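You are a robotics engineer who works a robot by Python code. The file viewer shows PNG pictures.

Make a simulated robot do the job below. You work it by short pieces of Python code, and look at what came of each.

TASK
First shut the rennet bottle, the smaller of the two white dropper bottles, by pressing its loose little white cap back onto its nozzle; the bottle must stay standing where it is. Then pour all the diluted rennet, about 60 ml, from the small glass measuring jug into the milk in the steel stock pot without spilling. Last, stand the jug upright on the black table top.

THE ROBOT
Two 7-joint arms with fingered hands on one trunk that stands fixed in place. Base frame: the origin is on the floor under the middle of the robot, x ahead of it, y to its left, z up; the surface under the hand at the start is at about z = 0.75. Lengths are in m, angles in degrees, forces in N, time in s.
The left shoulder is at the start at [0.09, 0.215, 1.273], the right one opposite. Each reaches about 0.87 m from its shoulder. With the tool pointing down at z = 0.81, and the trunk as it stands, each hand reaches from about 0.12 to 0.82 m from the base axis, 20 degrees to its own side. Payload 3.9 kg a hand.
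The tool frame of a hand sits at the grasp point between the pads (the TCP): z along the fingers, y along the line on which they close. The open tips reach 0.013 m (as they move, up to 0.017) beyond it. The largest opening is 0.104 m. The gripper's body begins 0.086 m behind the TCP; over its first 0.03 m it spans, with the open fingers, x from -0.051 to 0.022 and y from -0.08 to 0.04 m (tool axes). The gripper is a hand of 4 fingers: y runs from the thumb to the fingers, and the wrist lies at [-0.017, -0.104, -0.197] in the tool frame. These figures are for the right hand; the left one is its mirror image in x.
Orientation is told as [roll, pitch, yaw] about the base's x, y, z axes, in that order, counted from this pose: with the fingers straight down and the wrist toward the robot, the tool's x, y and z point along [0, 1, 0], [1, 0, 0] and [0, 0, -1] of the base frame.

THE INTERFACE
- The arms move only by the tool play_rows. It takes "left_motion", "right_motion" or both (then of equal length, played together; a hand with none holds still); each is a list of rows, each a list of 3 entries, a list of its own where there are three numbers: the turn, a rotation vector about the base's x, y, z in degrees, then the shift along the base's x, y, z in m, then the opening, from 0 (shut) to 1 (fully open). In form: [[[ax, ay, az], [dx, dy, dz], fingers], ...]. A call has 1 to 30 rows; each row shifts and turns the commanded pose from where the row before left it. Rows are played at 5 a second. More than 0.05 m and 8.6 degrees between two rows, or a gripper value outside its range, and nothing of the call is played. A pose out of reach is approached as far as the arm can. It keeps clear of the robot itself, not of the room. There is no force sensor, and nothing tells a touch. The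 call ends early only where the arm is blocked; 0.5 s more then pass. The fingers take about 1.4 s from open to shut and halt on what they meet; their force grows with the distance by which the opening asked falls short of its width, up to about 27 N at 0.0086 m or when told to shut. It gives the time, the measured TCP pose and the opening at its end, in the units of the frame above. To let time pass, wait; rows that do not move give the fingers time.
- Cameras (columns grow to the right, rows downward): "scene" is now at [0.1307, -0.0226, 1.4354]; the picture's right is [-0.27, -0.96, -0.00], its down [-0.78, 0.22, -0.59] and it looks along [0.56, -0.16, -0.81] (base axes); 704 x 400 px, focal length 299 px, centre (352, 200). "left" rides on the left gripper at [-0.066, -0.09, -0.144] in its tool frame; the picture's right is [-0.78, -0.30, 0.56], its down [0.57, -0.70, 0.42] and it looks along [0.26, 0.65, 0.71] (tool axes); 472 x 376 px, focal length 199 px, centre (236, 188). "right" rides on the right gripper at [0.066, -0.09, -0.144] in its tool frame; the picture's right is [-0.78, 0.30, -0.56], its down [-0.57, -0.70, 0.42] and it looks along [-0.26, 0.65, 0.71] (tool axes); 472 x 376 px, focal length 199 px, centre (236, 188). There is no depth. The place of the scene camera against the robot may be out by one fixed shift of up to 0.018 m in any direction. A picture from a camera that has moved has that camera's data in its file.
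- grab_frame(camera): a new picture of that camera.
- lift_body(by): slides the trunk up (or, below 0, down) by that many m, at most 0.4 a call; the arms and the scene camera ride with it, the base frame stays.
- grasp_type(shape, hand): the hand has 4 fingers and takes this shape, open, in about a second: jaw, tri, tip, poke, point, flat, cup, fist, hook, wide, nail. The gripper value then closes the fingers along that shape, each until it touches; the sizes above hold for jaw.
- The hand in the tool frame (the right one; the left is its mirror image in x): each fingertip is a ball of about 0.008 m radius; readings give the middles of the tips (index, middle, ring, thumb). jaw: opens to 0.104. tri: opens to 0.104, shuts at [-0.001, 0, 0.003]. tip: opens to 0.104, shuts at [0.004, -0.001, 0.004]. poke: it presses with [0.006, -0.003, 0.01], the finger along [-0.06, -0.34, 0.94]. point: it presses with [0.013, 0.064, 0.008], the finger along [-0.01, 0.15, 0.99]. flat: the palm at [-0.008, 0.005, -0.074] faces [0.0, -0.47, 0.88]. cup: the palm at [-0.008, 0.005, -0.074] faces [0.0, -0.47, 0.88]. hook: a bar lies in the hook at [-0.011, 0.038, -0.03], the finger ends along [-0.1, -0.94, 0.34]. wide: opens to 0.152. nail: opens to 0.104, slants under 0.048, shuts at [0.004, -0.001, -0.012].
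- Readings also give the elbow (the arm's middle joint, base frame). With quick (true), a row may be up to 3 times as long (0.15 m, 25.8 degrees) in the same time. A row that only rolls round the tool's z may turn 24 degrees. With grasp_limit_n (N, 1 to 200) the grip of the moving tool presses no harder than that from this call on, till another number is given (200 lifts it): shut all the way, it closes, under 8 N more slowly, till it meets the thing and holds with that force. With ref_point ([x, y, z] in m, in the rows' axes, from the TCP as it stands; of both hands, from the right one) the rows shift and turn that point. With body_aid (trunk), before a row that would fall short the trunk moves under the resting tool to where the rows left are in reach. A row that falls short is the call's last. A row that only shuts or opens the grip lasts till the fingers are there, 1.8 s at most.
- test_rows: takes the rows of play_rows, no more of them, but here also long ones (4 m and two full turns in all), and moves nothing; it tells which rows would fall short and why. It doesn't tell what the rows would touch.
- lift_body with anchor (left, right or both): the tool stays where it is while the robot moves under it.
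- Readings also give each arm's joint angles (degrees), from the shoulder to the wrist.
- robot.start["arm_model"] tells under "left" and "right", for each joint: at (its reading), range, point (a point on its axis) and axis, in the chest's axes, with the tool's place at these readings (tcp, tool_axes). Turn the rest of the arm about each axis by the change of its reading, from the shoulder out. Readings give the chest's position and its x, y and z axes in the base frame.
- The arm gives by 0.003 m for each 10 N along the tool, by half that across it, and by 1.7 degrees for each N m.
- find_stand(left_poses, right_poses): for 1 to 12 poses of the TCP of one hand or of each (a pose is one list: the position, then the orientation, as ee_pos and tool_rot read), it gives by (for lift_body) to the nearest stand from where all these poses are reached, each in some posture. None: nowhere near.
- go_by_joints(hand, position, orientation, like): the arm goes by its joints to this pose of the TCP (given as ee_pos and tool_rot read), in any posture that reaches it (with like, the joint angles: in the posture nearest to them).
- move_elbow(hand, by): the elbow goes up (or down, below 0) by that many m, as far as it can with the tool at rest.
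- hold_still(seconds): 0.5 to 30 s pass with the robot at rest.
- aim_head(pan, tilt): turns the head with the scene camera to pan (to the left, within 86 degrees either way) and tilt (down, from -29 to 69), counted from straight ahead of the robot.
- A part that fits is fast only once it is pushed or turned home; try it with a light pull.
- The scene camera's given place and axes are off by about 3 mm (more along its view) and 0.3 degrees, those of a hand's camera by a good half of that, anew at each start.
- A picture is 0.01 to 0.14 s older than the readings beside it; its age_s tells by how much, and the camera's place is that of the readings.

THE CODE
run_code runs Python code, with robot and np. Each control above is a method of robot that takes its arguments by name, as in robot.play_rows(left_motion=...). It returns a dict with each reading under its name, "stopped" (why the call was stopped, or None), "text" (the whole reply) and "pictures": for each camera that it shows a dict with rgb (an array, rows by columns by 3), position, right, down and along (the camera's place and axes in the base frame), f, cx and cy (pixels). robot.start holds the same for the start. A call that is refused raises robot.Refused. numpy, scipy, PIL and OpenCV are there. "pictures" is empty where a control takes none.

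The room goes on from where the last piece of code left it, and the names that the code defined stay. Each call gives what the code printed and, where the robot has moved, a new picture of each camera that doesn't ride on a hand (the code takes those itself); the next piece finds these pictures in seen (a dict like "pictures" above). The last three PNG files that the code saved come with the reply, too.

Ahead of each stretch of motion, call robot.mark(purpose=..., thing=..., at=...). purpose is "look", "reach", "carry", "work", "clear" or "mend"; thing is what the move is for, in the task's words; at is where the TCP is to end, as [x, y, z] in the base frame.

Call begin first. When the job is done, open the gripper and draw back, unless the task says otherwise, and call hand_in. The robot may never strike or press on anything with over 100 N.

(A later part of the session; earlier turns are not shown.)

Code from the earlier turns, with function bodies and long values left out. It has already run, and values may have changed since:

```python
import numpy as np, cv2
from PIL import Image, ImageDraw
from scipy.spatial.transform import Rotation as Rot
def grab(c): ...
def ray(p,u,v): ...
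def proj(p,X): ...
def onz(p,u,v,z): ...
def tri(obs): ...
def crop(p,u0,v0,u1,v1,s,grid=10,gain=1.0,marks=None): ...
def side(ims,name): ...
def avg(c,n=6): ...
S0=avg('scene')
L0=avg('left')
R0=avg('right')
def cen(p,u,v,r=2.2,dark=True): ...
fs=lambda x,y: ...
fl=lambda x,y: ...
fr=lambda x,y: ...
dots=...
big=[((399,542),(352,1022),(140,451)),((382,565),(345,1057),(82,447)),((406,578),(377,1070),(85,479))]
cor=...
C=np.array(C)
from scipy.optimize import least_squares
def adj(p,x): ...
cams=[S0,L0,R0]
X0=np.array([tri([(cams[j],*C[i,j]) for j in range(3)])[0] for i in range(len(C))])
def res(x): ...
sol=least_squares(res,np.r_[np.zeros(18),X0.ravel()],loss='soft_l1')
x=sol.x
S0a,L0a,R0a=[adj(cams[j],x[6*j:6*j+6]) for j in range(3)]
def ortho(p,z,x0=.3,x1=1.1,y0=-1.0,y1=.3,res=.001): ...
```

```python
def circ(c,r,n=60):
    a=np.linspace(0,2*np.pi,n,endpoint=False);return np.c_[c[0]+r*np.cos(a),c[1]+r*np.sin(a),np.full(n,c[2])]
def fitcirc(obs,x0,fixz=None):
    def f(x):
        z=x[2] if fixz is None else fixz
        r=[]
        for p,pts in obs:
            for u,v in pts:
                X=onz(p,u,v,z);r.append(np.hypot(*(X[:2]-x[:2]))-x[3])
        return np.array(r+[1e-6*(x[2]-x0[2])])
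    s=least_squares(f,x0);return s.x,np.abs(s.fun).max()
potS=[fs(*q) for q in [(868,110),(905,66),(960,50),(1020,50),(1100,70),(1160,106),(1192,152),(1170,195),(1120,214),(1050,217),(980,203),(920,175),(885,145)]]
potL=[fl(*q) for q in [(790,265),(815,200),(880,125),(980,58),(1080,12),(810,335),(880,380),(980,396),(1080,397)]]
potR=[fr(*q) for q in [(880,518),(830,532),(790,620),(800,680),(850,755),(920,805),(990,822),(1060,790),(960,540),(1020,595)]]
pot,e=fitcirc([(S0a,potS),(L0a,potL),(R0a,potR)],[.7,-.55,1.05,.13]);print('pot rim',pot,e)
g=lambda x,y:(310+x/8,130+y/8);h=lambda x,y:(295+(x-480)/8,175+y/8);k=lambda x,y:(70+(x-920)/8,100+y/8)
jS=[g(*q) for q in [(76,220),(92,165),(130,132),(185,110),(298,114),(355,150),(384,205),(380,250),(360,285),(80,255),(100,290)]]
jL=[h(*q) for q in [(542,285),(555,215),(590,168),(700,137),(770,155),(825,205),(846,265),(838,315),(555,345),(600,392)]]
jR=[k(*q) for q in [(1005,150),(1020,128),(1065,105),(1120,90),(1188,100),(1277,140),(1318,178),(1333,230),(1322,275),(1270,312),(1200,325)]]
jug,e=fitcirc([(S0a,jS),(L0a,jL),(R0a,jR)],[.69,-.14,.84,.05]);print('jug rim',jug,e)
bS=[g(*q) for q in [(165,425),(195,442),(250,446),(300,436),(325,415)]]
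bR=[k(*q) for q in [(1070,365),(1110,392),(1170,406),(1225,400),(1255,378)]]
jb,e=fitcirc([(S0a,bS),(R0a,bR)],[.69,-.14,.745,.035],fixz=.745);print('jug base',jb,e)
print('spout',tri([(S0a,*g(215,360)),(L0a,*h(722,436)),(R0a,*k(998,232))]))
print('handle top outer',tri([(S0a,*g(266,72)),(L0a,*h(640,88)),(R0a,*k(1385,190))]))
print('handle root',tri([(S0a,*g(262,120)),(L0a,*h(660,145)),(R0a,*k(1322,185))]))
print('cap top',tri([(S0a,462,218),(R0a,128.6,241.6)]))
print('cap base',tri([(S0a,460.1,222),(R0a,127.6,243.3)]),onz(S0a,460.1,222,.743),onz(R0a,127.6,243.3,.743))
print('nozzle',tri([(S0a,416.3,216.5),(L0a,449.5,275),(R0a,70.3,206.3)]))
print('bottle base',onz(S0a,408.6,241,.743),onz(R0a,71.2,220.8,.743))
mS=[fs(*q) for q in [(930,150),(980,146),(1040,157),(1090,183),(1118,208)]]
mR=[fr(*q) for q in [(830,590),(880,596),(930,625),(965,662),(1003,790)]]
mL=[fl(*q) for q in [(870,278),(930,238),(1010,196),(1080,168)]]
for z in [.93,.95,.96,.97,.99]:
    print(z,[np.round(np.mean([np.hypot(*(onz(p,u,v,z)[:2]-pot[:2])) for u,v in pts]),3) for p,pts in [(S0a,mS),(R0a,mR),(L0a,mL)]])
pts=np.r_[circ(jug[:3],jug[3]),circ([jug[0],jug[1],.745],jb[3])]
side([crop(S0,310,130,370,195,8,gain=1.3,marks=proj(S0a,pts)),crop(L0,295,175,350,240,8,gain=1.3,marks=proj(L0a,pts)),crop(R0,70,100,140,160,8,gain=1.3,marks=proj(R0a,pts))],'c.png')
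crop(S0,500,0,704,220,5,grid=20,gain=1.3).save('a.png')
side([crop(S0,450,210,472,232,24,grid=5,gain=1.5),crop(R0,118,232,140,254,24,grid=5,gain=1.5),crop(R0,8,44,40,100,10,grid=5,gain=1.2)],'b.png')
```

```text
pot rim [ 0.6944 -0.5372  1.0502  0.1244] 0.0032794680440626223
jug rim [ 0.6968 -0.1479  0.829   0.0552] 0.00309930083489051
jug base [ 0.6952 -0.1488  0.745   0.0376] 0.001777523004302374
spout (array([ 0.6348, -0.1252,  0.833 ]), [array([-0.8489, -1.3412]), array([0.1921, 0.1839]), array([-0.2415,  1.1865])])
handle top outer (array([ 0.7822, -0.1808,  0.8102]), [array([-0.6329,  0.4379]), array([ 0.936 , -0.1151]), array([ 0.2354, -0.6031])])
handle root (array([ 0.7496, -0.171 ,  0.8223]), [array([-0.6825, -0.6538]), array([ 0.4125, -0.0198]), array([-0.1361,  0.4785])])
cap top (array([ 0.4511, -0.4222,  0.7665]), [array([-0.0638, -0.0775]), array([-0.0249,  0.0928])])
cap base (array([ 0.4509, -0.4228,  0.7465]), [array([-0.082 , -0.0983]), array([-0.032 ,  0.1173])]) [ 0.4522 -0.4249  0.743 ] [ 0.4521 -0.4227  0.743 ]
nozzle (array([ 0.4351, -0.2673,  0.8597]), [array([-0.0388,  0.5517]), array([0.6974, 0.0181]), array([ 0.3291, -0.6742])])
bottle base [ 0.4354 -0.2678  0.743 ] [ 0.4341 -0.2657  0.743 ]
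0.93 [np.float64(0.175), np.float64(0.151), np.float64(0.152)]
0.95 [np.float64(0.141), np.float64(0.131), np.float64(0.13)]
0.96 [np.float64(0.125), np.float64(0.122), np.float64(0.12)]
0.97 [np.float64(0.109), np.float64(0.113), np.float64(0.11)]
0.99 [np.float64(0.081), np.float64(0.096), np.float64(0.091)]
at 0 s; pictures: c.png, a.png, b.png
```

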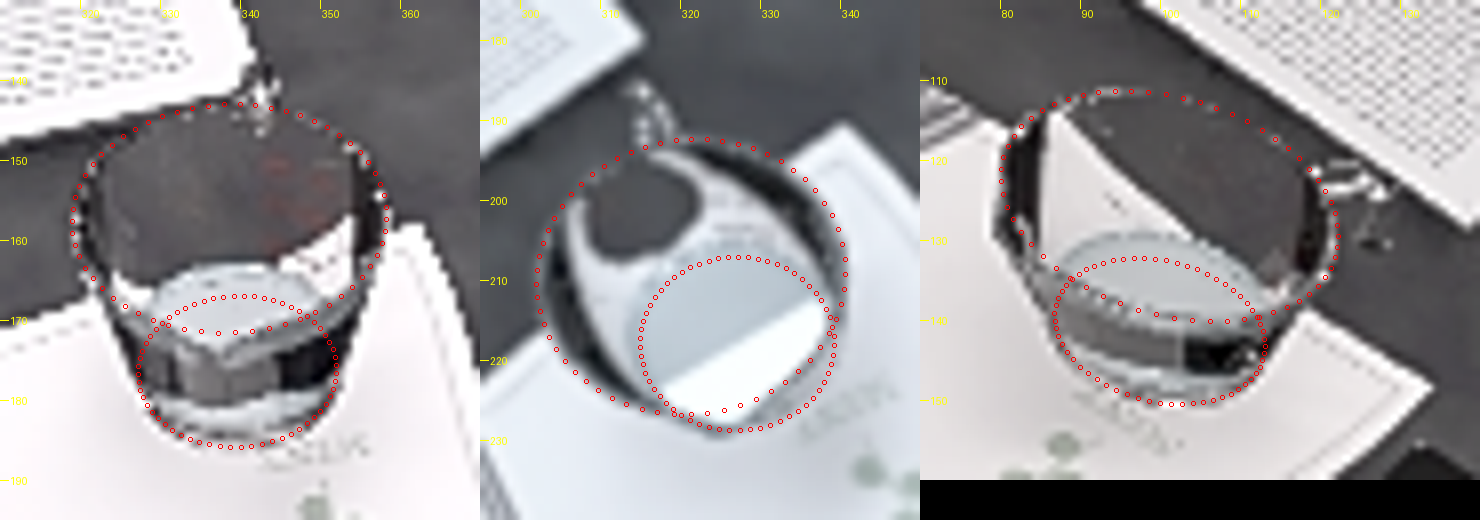

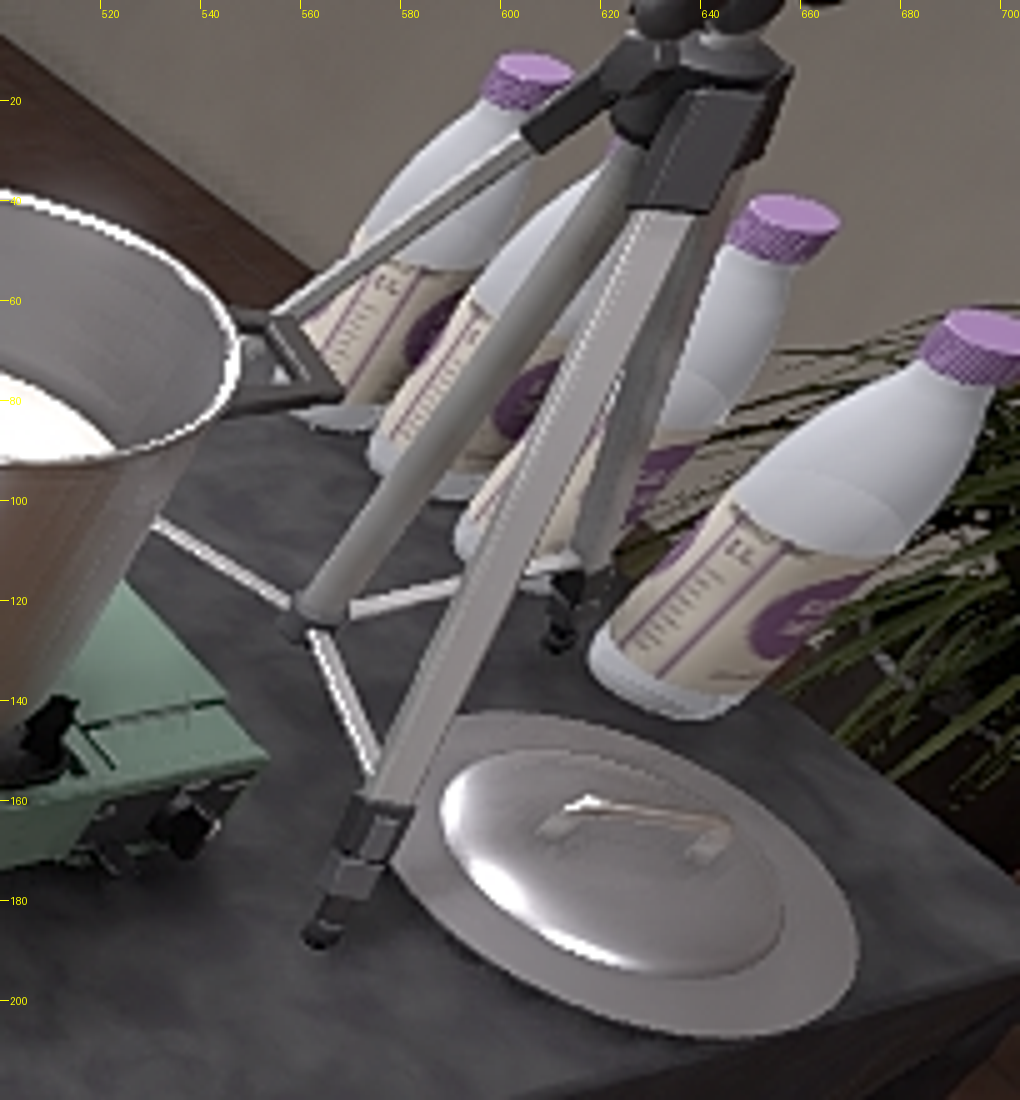

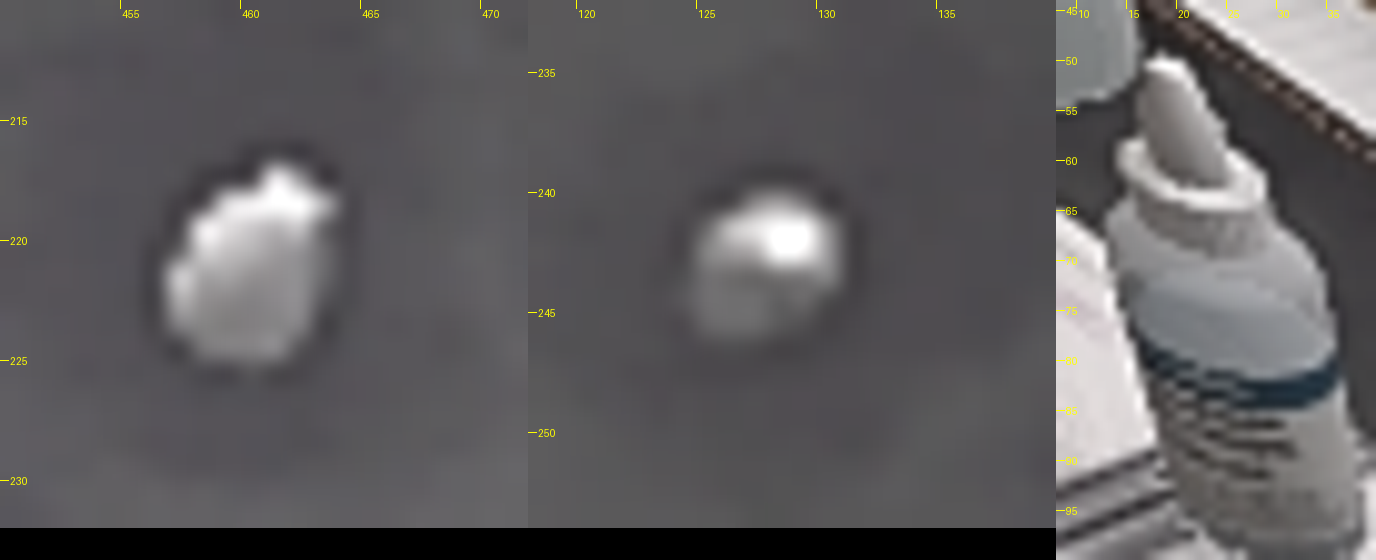

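```python
from scipy.spatial.transform import Slerp, RotationSpline
from scipy.interpolate import CubicSpline, PchipInterpolator
B0=np.array([[0,1,0],[1,0,0],[0,0,-1.]]).T
def rpy2R(r): return Rot.from_euler('xyz',r,degrees=True).as_matrix()@B0
def R2rpy(R): return Rot.from_matrix(R@B0.T).as_euler('xyz',degrees=True)
def sideR(hand,az,tilt):
    a,t=np.radians([az,tilt]);z=np.array([np.cos(t)*np.cos(a),np.cos(t)*np.sin(a),-np.sin(t)])
    up=np.array([np.sin(t)*np.cos(a),np.sin(t)*np.sin(a),np.cos(t)])
    x=up if hand=='right' else -up
    return np.c_[x,np.cross(z,x),z]
last=robot.start
cmd={h:[np.array(last[h+'_ee_pos'],float),rpy2R(last[h+'_tool_rot']),1.0] for h in ['left','right']}
def meas(h,r=None):
    r=r or last
    return np.array(r[h+'_ee_pos']),rpy2R(r[h+'_tool_rot'])
def path(h,wps,n=None,v=.04,w=7.,start=None,ease=True):
    """wps: list of (pos,R,open); smooth spline, eased; returns list of poses"""
    W=[start or cmd[h]]+list(wps)
    Pp=np.array([q[0] for q in W],float);Rs=Rot.from_matrix([q[1] for q in W]);G=np.array([q[2] for q in W],float)
    seg=[max(np.linalg.norm(Pp[i+1]-Pp[i])/v,np.degrees((Rs[i+1]*Rs[i].inv()).magnitude())/w,1e-3) for i in range(len(W)-1)]
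    s=np.r_[0,np.cumsum(seg)]
    if n is None: n=max(2,int(np.ceil(s[-1]*(1.25 if ease else 1)+(1 if ease else 0))))
    t=(np.arange(n)+.5)/n
    sp=np.sin(np.pi/2*np.minimum(1,np.minimum(t,1-t)/.25)) if ease else np.ones(n)
    u=np.cumsum(sp)/sp.sum()*s[-1];u[-1]=s[-1]
    pos=PchipInterpolator(s,Pp)(u)
    rv=np.array([(r*Rs[0].inv()).as_rotvec() for r in Rs])
    Rr=(Rot.from_rotvec(PchipInterpolator(s,rv)(u))*Rs[0]).as_matrix()
    g=np.interp(u,s,G)
    return [[pos[i],Rr[i],float(g[i])] for i in range(n)]
def rows(h,poses,start=None):
    p,R,_=start or cmd[h];out=[]
    for q,Q,g in poses:
        out.append([np.degrees(Rot.from_matrix(Q@R.T).as_rotvec()).round(4).tolist(),(q-p).round(6).tolist(),round(float(np.clip(g,0,1)),4)]);p,R=q,Q
    return out
def mx(rw): return len(rw),max(np.linalg.norm(r[0]) for r in rw),max(np.linalg.norm(r[1]) for r in rw)
def play(left=None,right=None,**kw):
    global last
    a={}
    if left is not None:a['left_motion']=rows('left',left)
    if right is not None:a['right_motion']=rows('right',right)
    r=robot.play_rows(**a,**kw);last=r
    if left is not None:cmd['left']=list(left[-1])
    if right is not None:cmd['right']=list(right[-1])
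    print('stopped:',r['stopped']);print(r['text'])
    for h in cmd:
        p,R=meas(h);print(h,'err',(p-cmd[h][0]).round(4),np.degrees(Rot.from_matrix(R@cmd[h][1].T).as_rotvec()).round(2))
    return r
def test(left=None,right=None):
    a={}
    if left is not None:a['left_motion']=rows('left',left)
    if right is not None:a['right_motion']=rows('right',right)
    for k in a: print(k,mx(a[k]))
    print(robot.test_rows(**a)['text'])
capP=np.array([.451,-.4225,.742]);botP=np.array([.4347,-.2668,.742])
Rr=rpy2R([0,0,40]);Rl=sideR('left',-85,18)
pr=path('right',[(np.array([.42,-.44,1.0]),rpy2R([0,0,25]),.6),(np.array([.451,-.4225,.83]),Rr,.4)],n=20)
gl=np.array([botP[0],botP[1],.80])
pl=path('left',[(np.array([.45,-.11,1.0]),sideR('left',-88,45),.9),(gl-Rl[:,2]*.085,Rl,.75)],n=20)
print(pl[-1][0],R2rpy(Rl))
test(pl,pr)
pl2=pl+path('left',[(gl,Rl,.75)],n=5,start=pl[-1])
pr2=pr+path('right',[(np.array([.451,-.4225,.757]),Rr,.4)],n=5,start=pr[-1])
test(pl2,pr2)
```

```text
[ 0.4277 -0.1863  0.8263] [-72.   0.   5.]
left_motion (20, np.float64(4.562306639190313), np.float64(0.02997535953078795))
right_motion (20, np.float64(2.4544000081486312), np.float64(0.028452378055269827))
every row is in reach
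left fingertips at the last pose, as now bent (base frame): [[0.487, -0.187, 0.836], [0.488, -0.181, 0.814], [0.487, -0.169, 0.793], [0.368, -0.192, 0.826]]
right fingertips at the last pose, as now bent (base frame): [[0.487, -0.376, 0.828], [0.503, -0.393, 0.827], [0.518, -0.412, 0.831], [0.404, -0.462, 0.83]]
left_motion (25, np.float64(4.562306639190313), np.float64(0.02997535953078795))
right_motion (25, np.float64(2.4544000081486312), np.float64(0.028452378055269827))
every row is in reach
left fingertips at the last pose, as now bent (base frame): [[0.495, -0.267, 0.81], [0.495, -0.261, 0.788], [0.494, -0.25, 0.766], [0.375, -0.272, 0.799]]
right fingertips at the last pose, as now bent (base frame): [[0.487, -0.376, 0.755], [0.503, -0.393, 0.754], [0.518, -0.412, 0.758], [0.404, -0.462, 0.757]]
at 0 s; pictures: scene
```

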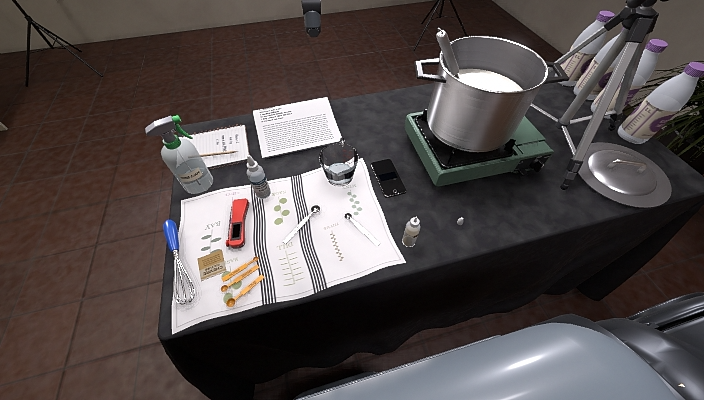

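```python
robot.mark(purpose='reach',thing='little white cap (right hand), rennet bottle (left hand)',at=[.451,-.4225,.757])
r=play(pl,pr)
R1=avg('right');L1=avg('left');S1=avg('scene')
crop(R1,0,0,472,376,3,grid=20,gain=1.3,marks=proj(R1,[[.451,-.4225,.742],[.451,-.4225,.7665],[.4345,-.2665,.8438]])).save('a.png')
crop(L1,0,0,472,376,3,grid=20,gain=1.2,marks=proj(L1,[[.451,-.4225,.742],[.451,-.4225,.7665],[.4345,-.2665,.8438],[.4345,-.2665,.742]])).save('b.png')
```

```text
stopped: None
clock: 4.7
left_ee_pos: [0.4279, -0.1827, 0.8255]
left_tool_rot: [-71.8, -0.4, 4.8]
left_width: 0.0775
left_shape: jaw
left_fingertips: [[-0.0101, 0.0468, 0.0041], [0.0106, 0.0467, 0.0037], [0.0338, 0.0475, -0.0006], [-0.0006, -0.0481, 0.0031]]
left_joint angles: [5.7, 14.6, -47.6, 84.8, -160.4, 2.0, -106.9]
left_elbow: [0.1195, 0.2753, 0.9641]
right_ee_pos: [0.4521, -0.4222, 0.8312]
right_tool_rot: [0.1, 0.3, 39.9]
right_width: 0.0422
right_shape: jaw
right_fingertips: [[0.0088, 0.0282, 0.0036], [-0.0106, 0.029, 0.0037], [-0.0321, 0.0291, -0.0005], [0.0, -0.0289, 0.0029]]
right_joint angles: [-13.8, 50.7, 5.6, 105.3, 74.3, -61.6, -41.3]
right_elbow: [0.0383, -0.4478, 1.0654]
left joints allow a turn about the tool's z of: [130.0, -30.0]
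right joints allow a turn about the tool's z of: [260.0, -160.0]
trunk travel left (down, up): [-0.7, 0.24]
chest position: [0.0008, 0.0005, 1.2465]
chest axes: [[1.0, 0.0, -0.0003], [0.0, 1.0, 0.0003], [0.0003, -0.0003, 1.0]]
head pan, tilt: [-15.5, 54.1]
left err [ 0.0002  0.0036 -0.0008] [ 0.23 -0.38 -0.2 ]
right err [0.0011 0.0003 0.0012] [-0.12  0.29 -0.1 ]
at 5 s; pictures: scene, a.png, b.png
```

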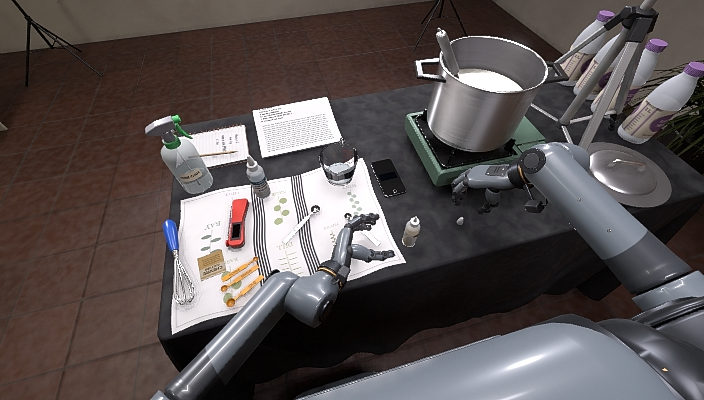

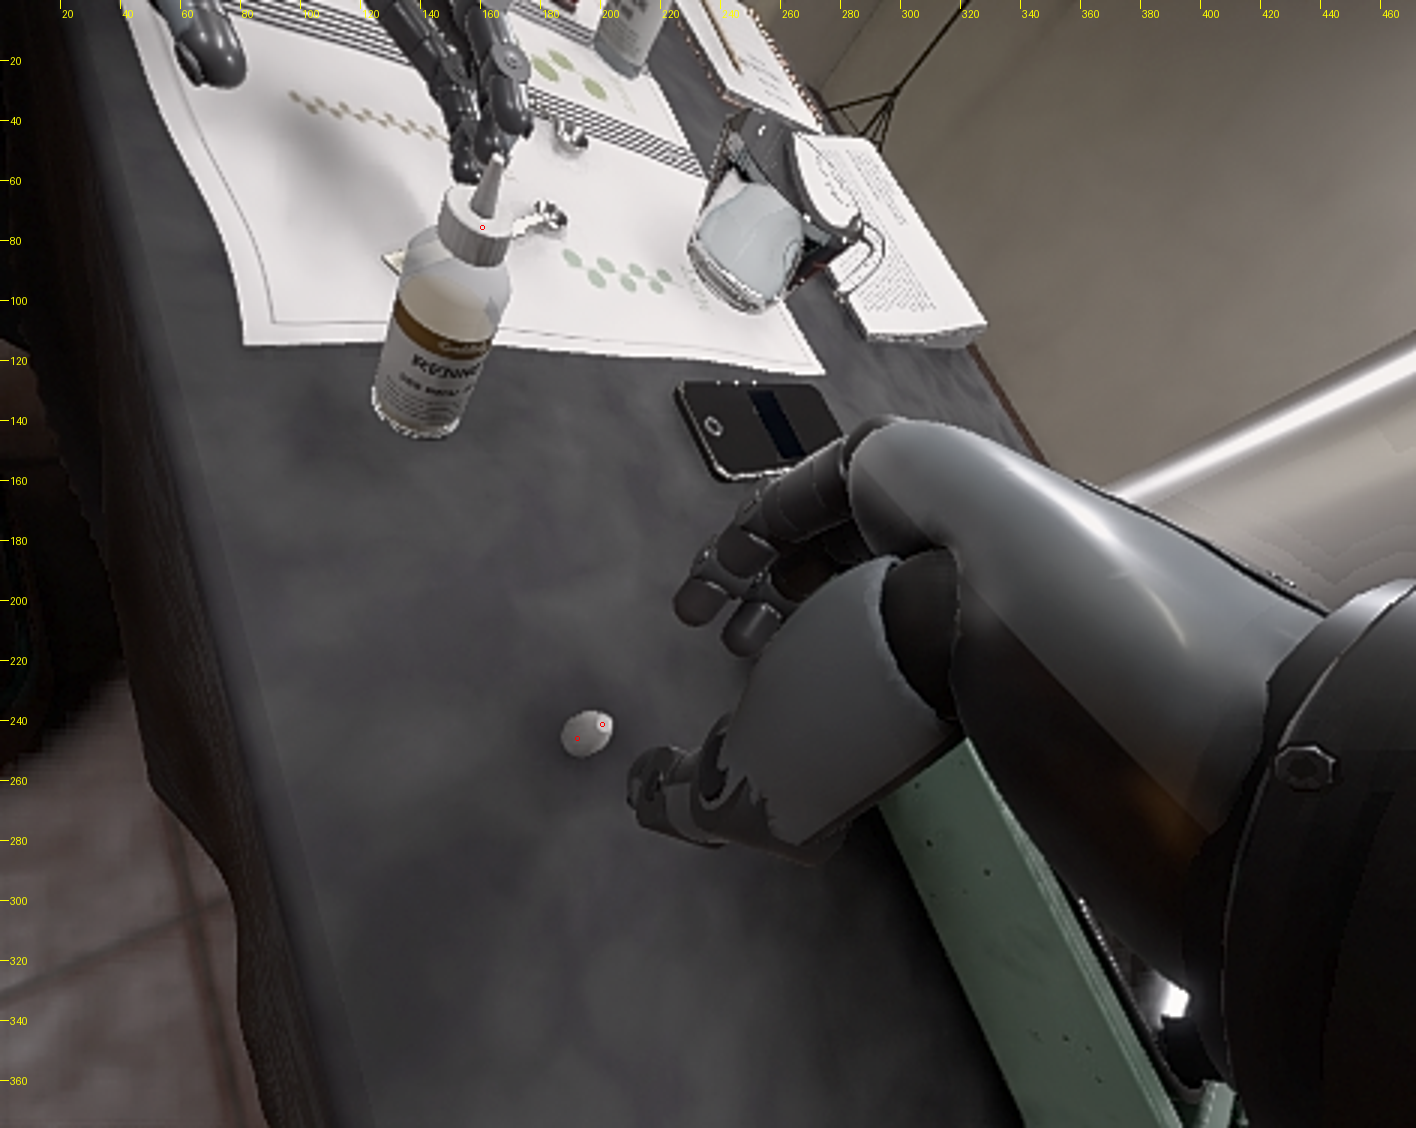

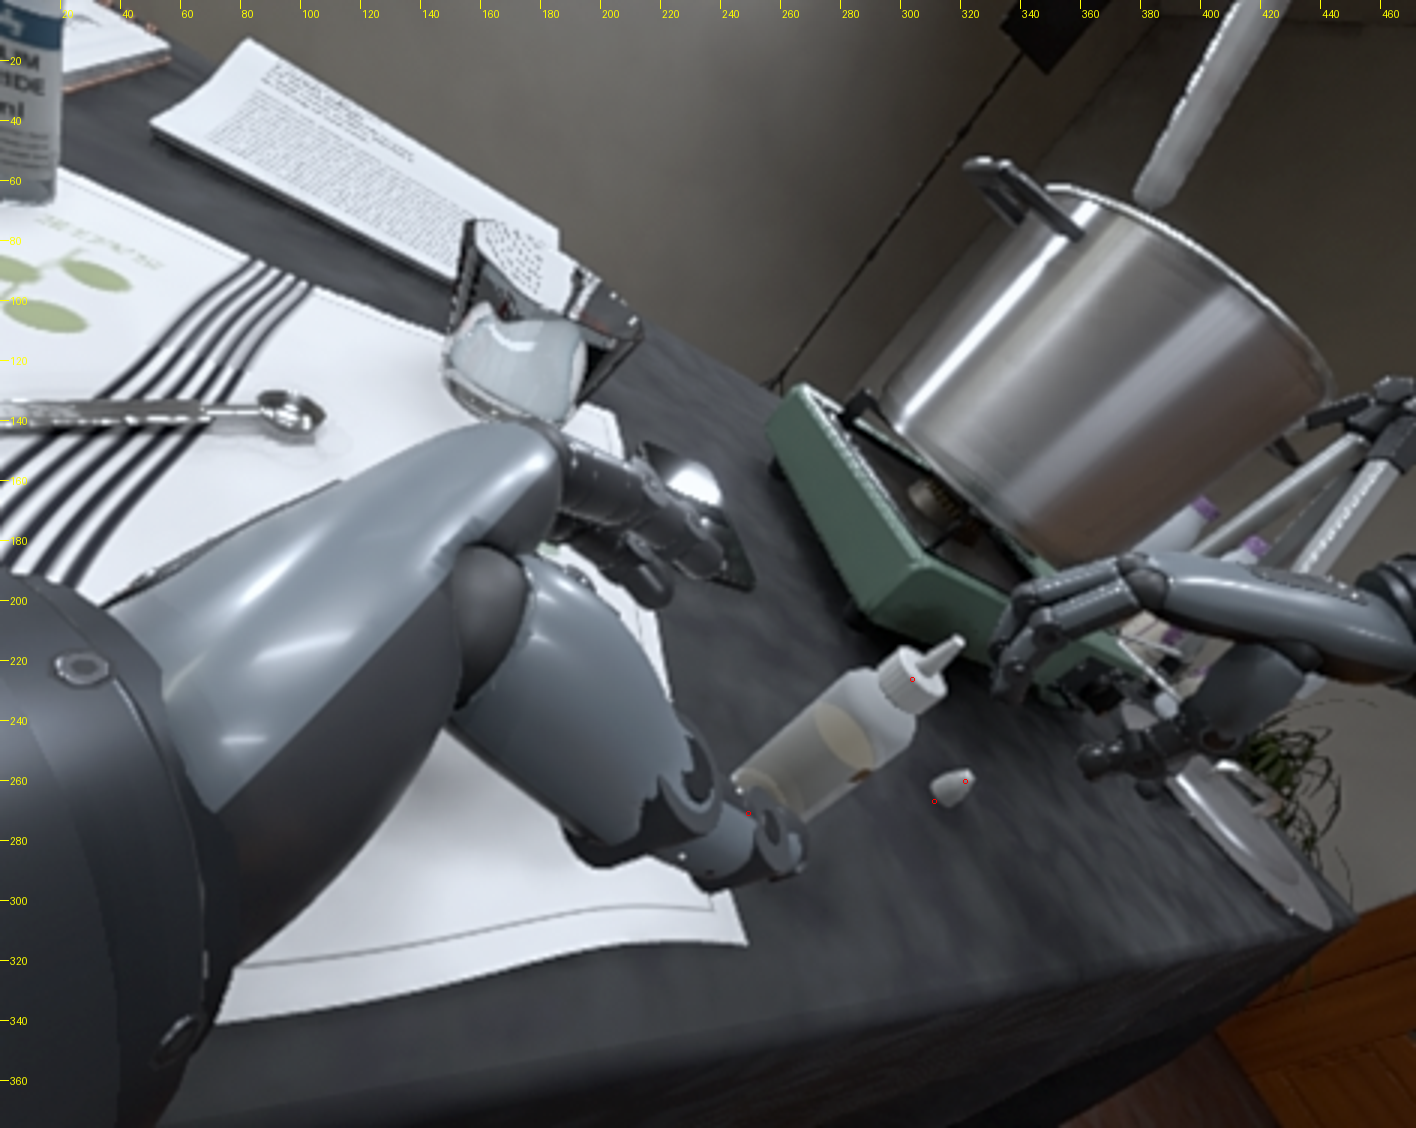

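```python
side([crop(R1,180,228,212,260,20,grid=5,gain=1.5),crop(L1,302,248,334,280,20,grid=5,gain=1.3)],'a.png')
side([crop(R1,138,45,182,100,16,grid=5,gain=1.0),crop(L1,284,200,330,255,16,grid=5,gain=1.0)],'b.png')
crop(R1,60,0,340,170,5,grid=10,gain=1.1).save('c.png')
r1=last
```

```text
at 5 s; pictures: a.png, b.png, c.png
```

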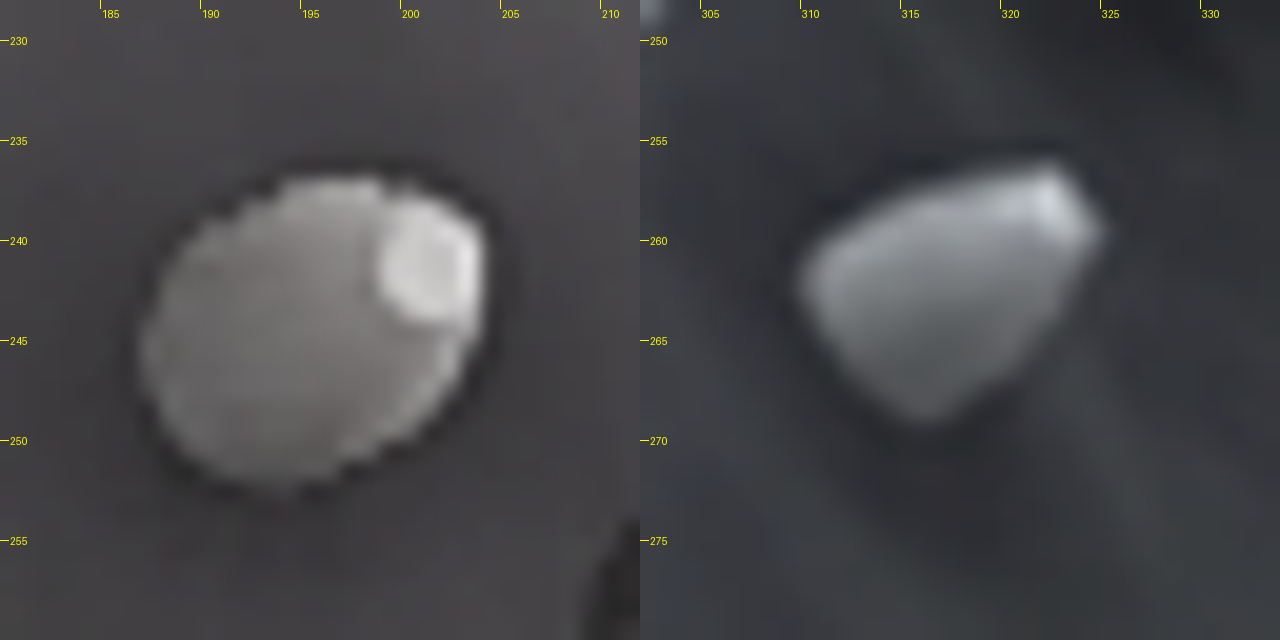

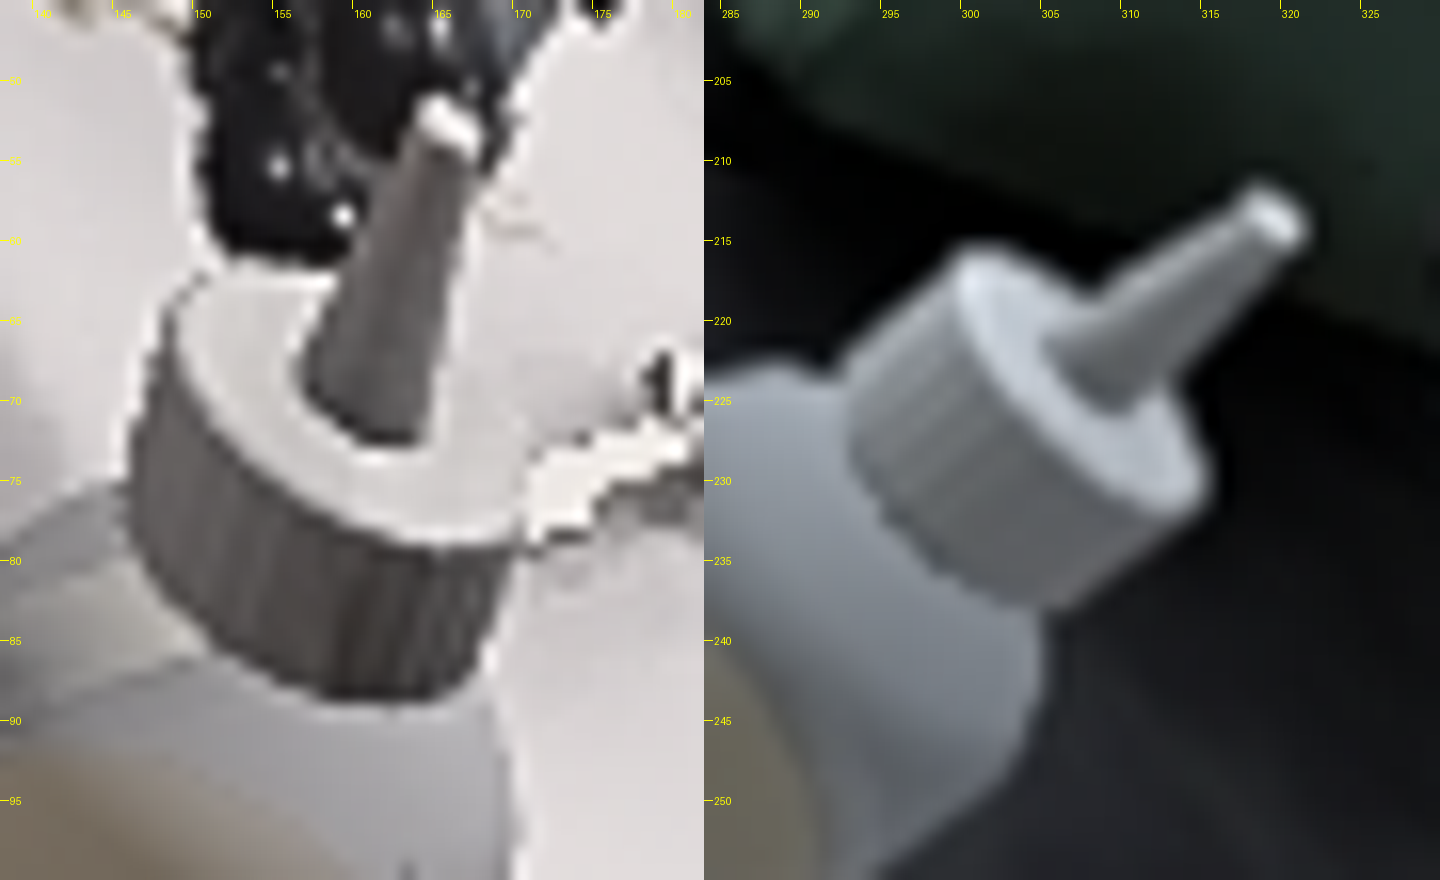

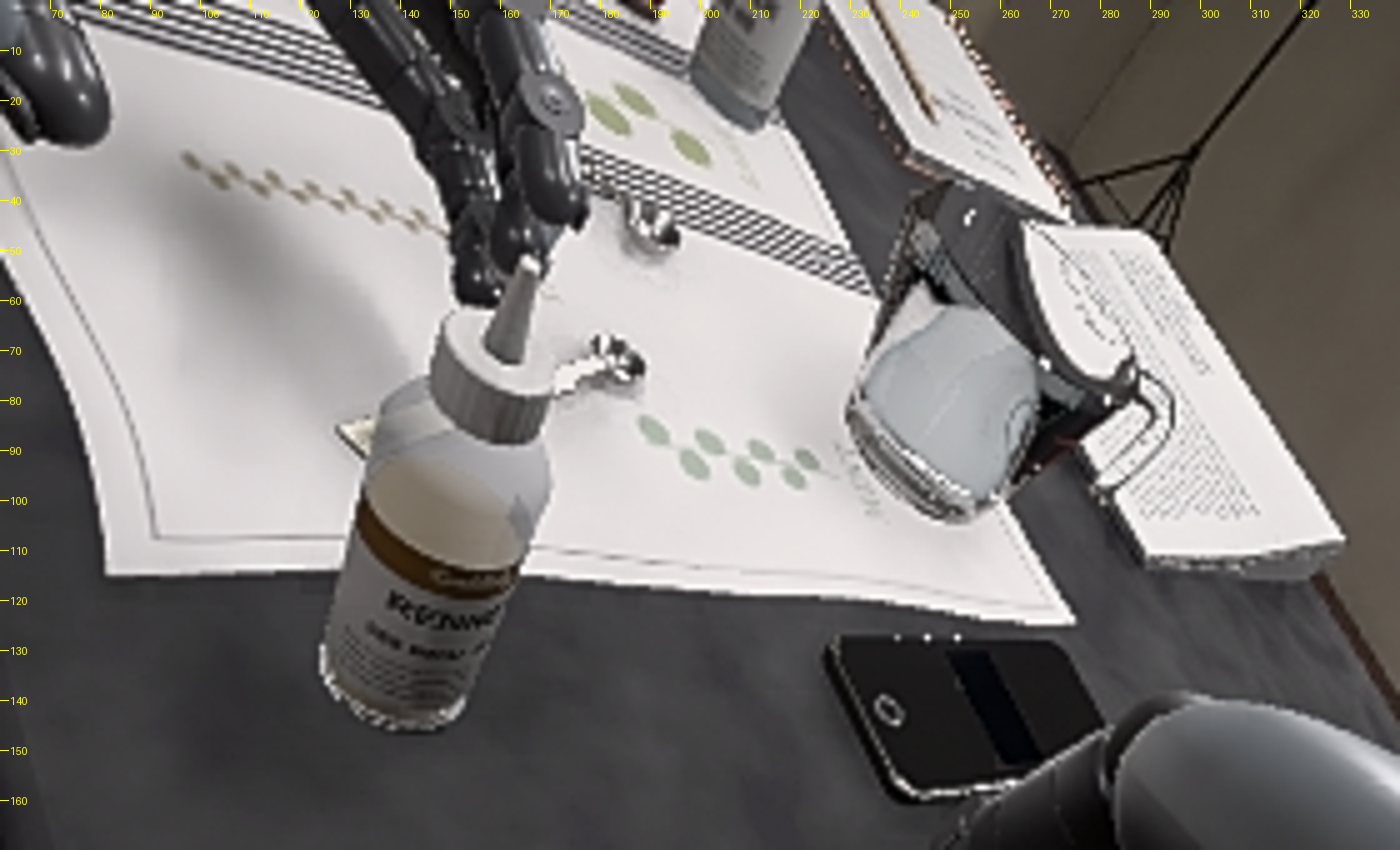

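```python
def camadj(p,x):
    M=np.c_[p['right'],p['down'],p['along']]
    U,_,Vt=np.linalg.svd(M);M=U@Vt
    q=dict(p);q['position']=np.array(p['position'])+M@x[:3]
    M2=M@Rot.from_rotvec(x[3:6]).as_matrix()
    q['right'],q['down'],q['along']=M2.T
    return q
IM={'S0':(S0,0),'L0':(L0,1),'R0':(R0,2),'L1':(L1,1),'R1':(R1,2)}
OBS=[] # name, image, u, v, sigma
for i in range(len(C)):
    sg=([.25]*10+[.5]*6+[.4,.8,1.])[i]
    for j,nm in enumerate(['S0','L0','R0']): OBS.append((f'p{i}',nm,*C[i,j],sg))
f5=lambda x,y:(60+x/5,y/5);f3=lambda x,y:(x/3,y/3)
for i,q in enumerate([(807,459),(795,477),(761,450),(747,473),(709,442),(695,465),(653,431)]): OBS.append((f'p{i}','R1',*cen(R1,*f5(*q),r=3.6),.3))
for i,q in [(7,(691,147)),(8,(634,100))]: OBS.append((f'p{i}','R1',*f5(*q),.5))
OBS+=[('p10','R1',*f5(106,575),.5),('p11','R1',*f5(1076,624),.6),('p12','R1',*f5(1345,540),.6),('p15','R1',*f5(888,710),.5),
('p10','L1',*f3(748,945),.5),('p13','L1',*f3(248,38),.6),('p14','L1',*f3(150,122),.6),('p7','L1',*f3(92,276),.7),('p9','L1',*f3(45,316),.7),
('p16','R1',160.4,70.0,.5),('p16','L1',307.8,223.6,.4),
('noz','R1',166.0,52.7,.3),('noz','L1',319.6,213.5,.3),('noz','S0',416.3,216.3,.7),
('cap','R1',201.5,241.0,.3),('cap','L1',323.3,258.4,.3),('cap','S0',462,218,.5),('cap','R0',128.6,241.6,.5),
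('capb','R1',193.5,245.5,.5),('capb','L1',313.6,264.6,.5),('capb','S0',460.1,222,.5)]
def bundle():
    global XC,PT,A
    names=sorted({o[0] for o in OBS});ix={n:i for i,n in enumerate(names)};ims=list(IM)
    X0=np.array([tri([(IM[o[1]][0],o[2],o[3]) for o in OBS if o[0]==n])[0] for n in names])
    ni=len(ims)
    def cams(x): return {k:camadj(p,x[6*c:6*c+6]+x[18+6*i:24+6*i]) for i,(k,(p,c)) in enumerate(IM.items())}
    def f(x):
        cs=cams(x);X=x[18+6*ni:].reshape(-1,3)
        r=[(proj(cs[o[1]],X[ix[o[0]]])-np.array(o[2:4]))/o[4] for o in OBS]
        r+=[x[0:3]/.01,x[3:6]/np.radians(.25),x[6:9]/.0018,x[9:12]/np.radians(.2),x[12:15]/.0018,x[15:18]/np.radians(.2)]
        e=x[18:18+6*ni].reshape(-1,6);r+=[e[:,:3].ravel()/.0003,e[:,3:].ravel()/np.radians(.06)]
        z=np.array([X[ix[f'p{i}'],2] for i in range(11)]);r.append((z-z.mean())/.0005)
        return np.concatenate(r)
    s=least_squares(f,np.r_[np.zeros(18+6*ni),X0.ravel()],loss='soft_l1',x_scale=.001)
    x=s.x;XC=x[:18].reshape(3,6);A=cams(x);PT={n:x[18+6*ni:].reshape(-1,3)[ix[n]] for n in names}
    cov=np.linalg.inv(s.jac.T@s.jac);sd=np.sqrt(np.diag(cov))
    print(np.c_[XC[:,:3]*1000,np.degrees(XC[:,3:])].round(2))
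    for n in names:
        if n in('p0','p10','p16') or n[0]!='p': print(n,PT[n],sd[18+6*ni:].reshape(-1,3)[ix[n]])
    for o in OBS:
        e=proj(A[o[1]],PT[o[0]])-np.array(o[2:4])
        if np.abs(e).max()>.6: print('res',o[:2],e.round(2))
bundle()
```

```text
[[10.33  5.82 -5.67  0.08  0.01  0.07]
 [ 2.23  0.   -0.45 -0.21  0.16  0.15]
 [-0.51 -1.3   1.37  0.02  0.08  0.15]]
cap [ 0.4483 -0.4208  0.774 ] [0.0014 0.0011 0.0017]
capb [ 0.4486 -0.4211  0.7518] [0.0015 0.0012 0.002 ]
noz [ 0.4322 -0.2669  0.8684] [0.0014 0.0013 0.0013]
p0 [ 0.6216 -0.1615  0.753 ] [0.0018 0.0016 0.0017]
p10 [ 0.3785 -0.2398  0.7533] [0.0013 0.0013 0.0016]
p16 [ 0.4321 -0.2671  0.8512] [0.0014 0.0012 0.0013]
res ('p14', 'S0') [0.71 0.09]
res ('p1', 'R1') [-0.95  0.89]
res ('p12', 'R1') [0.71 0.58]
res ('noz', 'S0') [-0.28  0.78]
at 5 s; pictures: none, as the robot has not moved
```

```python
def cal(p,c): return camadj(p,XC[{'scene':0,'left':1,'right':2}[c]])
def tips(h,r=None):
    r=r or last;p,R=meas(h,r);return p+np.array(r[h+'_fingertips'])@R.T
capP=np.array([.4484,-.4209,.751]);botP=np.array([.4322,-.267,.751])
gr=capP-Rr@np.array([-.0015,.001,0]);gr[2]=.7658
er=meas('right')[0]-cmd['right'][0]
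Rl=sideR('left',-85,16)
gl=np.array([botP[0],botP[1],.806])-Rl[:,2]*.002
pr=path('right',[(gr-er,Rr,.29)],n=8)
pl=path('left',[(gl-np.array([0,.002,0]),Rl,.58)],n=8)
for i,q in enumerate(pl): q[2]=.75 if i<4 else .75-(i-3)*.0425
test(pl,pr)
robot.mark(purpose='reach',thing='little white cap (right hand), rennet bottle (left hand)',at=gr.round(4).tolist())
r=play(pl,pr)
R2=avg('right');L2=avg('left');r2=last
pts=np.r_[tips('right'),tips('left'),[PT['cap'],PT['capb'],PT['noz'],PT['p16']]]
crop(cal(R2,'right'),180,170,290,280,10,gain=1.6,marks=proj(cal(R2,'right'),pts)).save('a.png')
crop(cal(L2,'left'),170,150,400,320,6,gain=1.4,marks=proj(cal(L2,'left'),pts)).save('b.png')
crop(cal(R2,'right'),0,0,472,376,3,grid=20,gain=1.4,marks=proj(cal(R2,'right'),pts)).save('c.png')
```

```text
left_motion (8, np.float64(0.3024543767248211), np.float64(0.012596723621640668))
right_motion (8, np.float64(0.0), np.float64(0.00992677646570124))
every row is in reach
left fingertips at the last pose, as now bent (base frame): [[0.48, -0.269, 0.816], [0.48, -0.263, 0.795], [0.479, -0.253, 0.774], [0.385, -0.273, 0.805]]
right fingertips at the last pose, as now bent (base frame): [[0.46, -0.396, 0.762], [0.474, -0.411, 0.762], [0.487, -0.427, 0.766], [0.422, -0.44, 0.763]]
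stopped: None
clock: 6.8
left_ee_pos: [0.4338, -0.2669, 0.8064]
left_tool_rot: [-73.9, -0.1, 5.2]
left_width: 0.0582
left_shape: jaw
left_fingertips: [[-0.0094, 0.0375, 0.0032], [0.0114, 0.0383, 0.0037], [0.0334, 0.038, 0.0006], [-0.0001, -0.0356, 0.0028]]
left_joint angles: [13.0, 0.1, -52.3, 61.0, -140.9, -9.8, -126.8]
left_elbow: [0.1541, 0.1989, 0.9665]
right_ee_pos: [0.4441, -0.4212, 0.7661]
right_tool_rot: [0.1, 0.3, 39.9]
right_width: 0.0315
right_shape: jaw
right_fingertips: [[0.0085, 0.023, 0.004], [-0.0109, 0.0224, 0.0051], [-0.0308, 0.0229, 0.0011], [-0.0004, -0.0241, 0.0033]]
right_joint angles: [-12.5, 46.5, 0.5, 97.7, 72.6, -56.4, -47.6]
right_elbow: [0.0412, -0.4331, 1.048]
left joints allow a turn about the tool's z of: [60.0, -10.0]
right joints allow a turn about the tool's z of: [250.0, -160.0]
trunk travel left (down, up): [-0.7, 0.24]
chest position: [0.0001, -0.0002, 1.2459]
chest axes: [[1.0, 0.0, -0.0001], [0.0, 1.0, 0.0002], [0.0001, -0.0002, 1.0]]
head pan, tilt: [-15.5, 54.1]
left err [ 0.0018  0.0002 -0.0002] [ 0.11 -0.09  0.2 ]
right err [-0.0015 -0.0005  0.0015] [-0.12  0.29 -0.1 ]
at 7 s; pictures: scene, a.png, b.png, c.png
```

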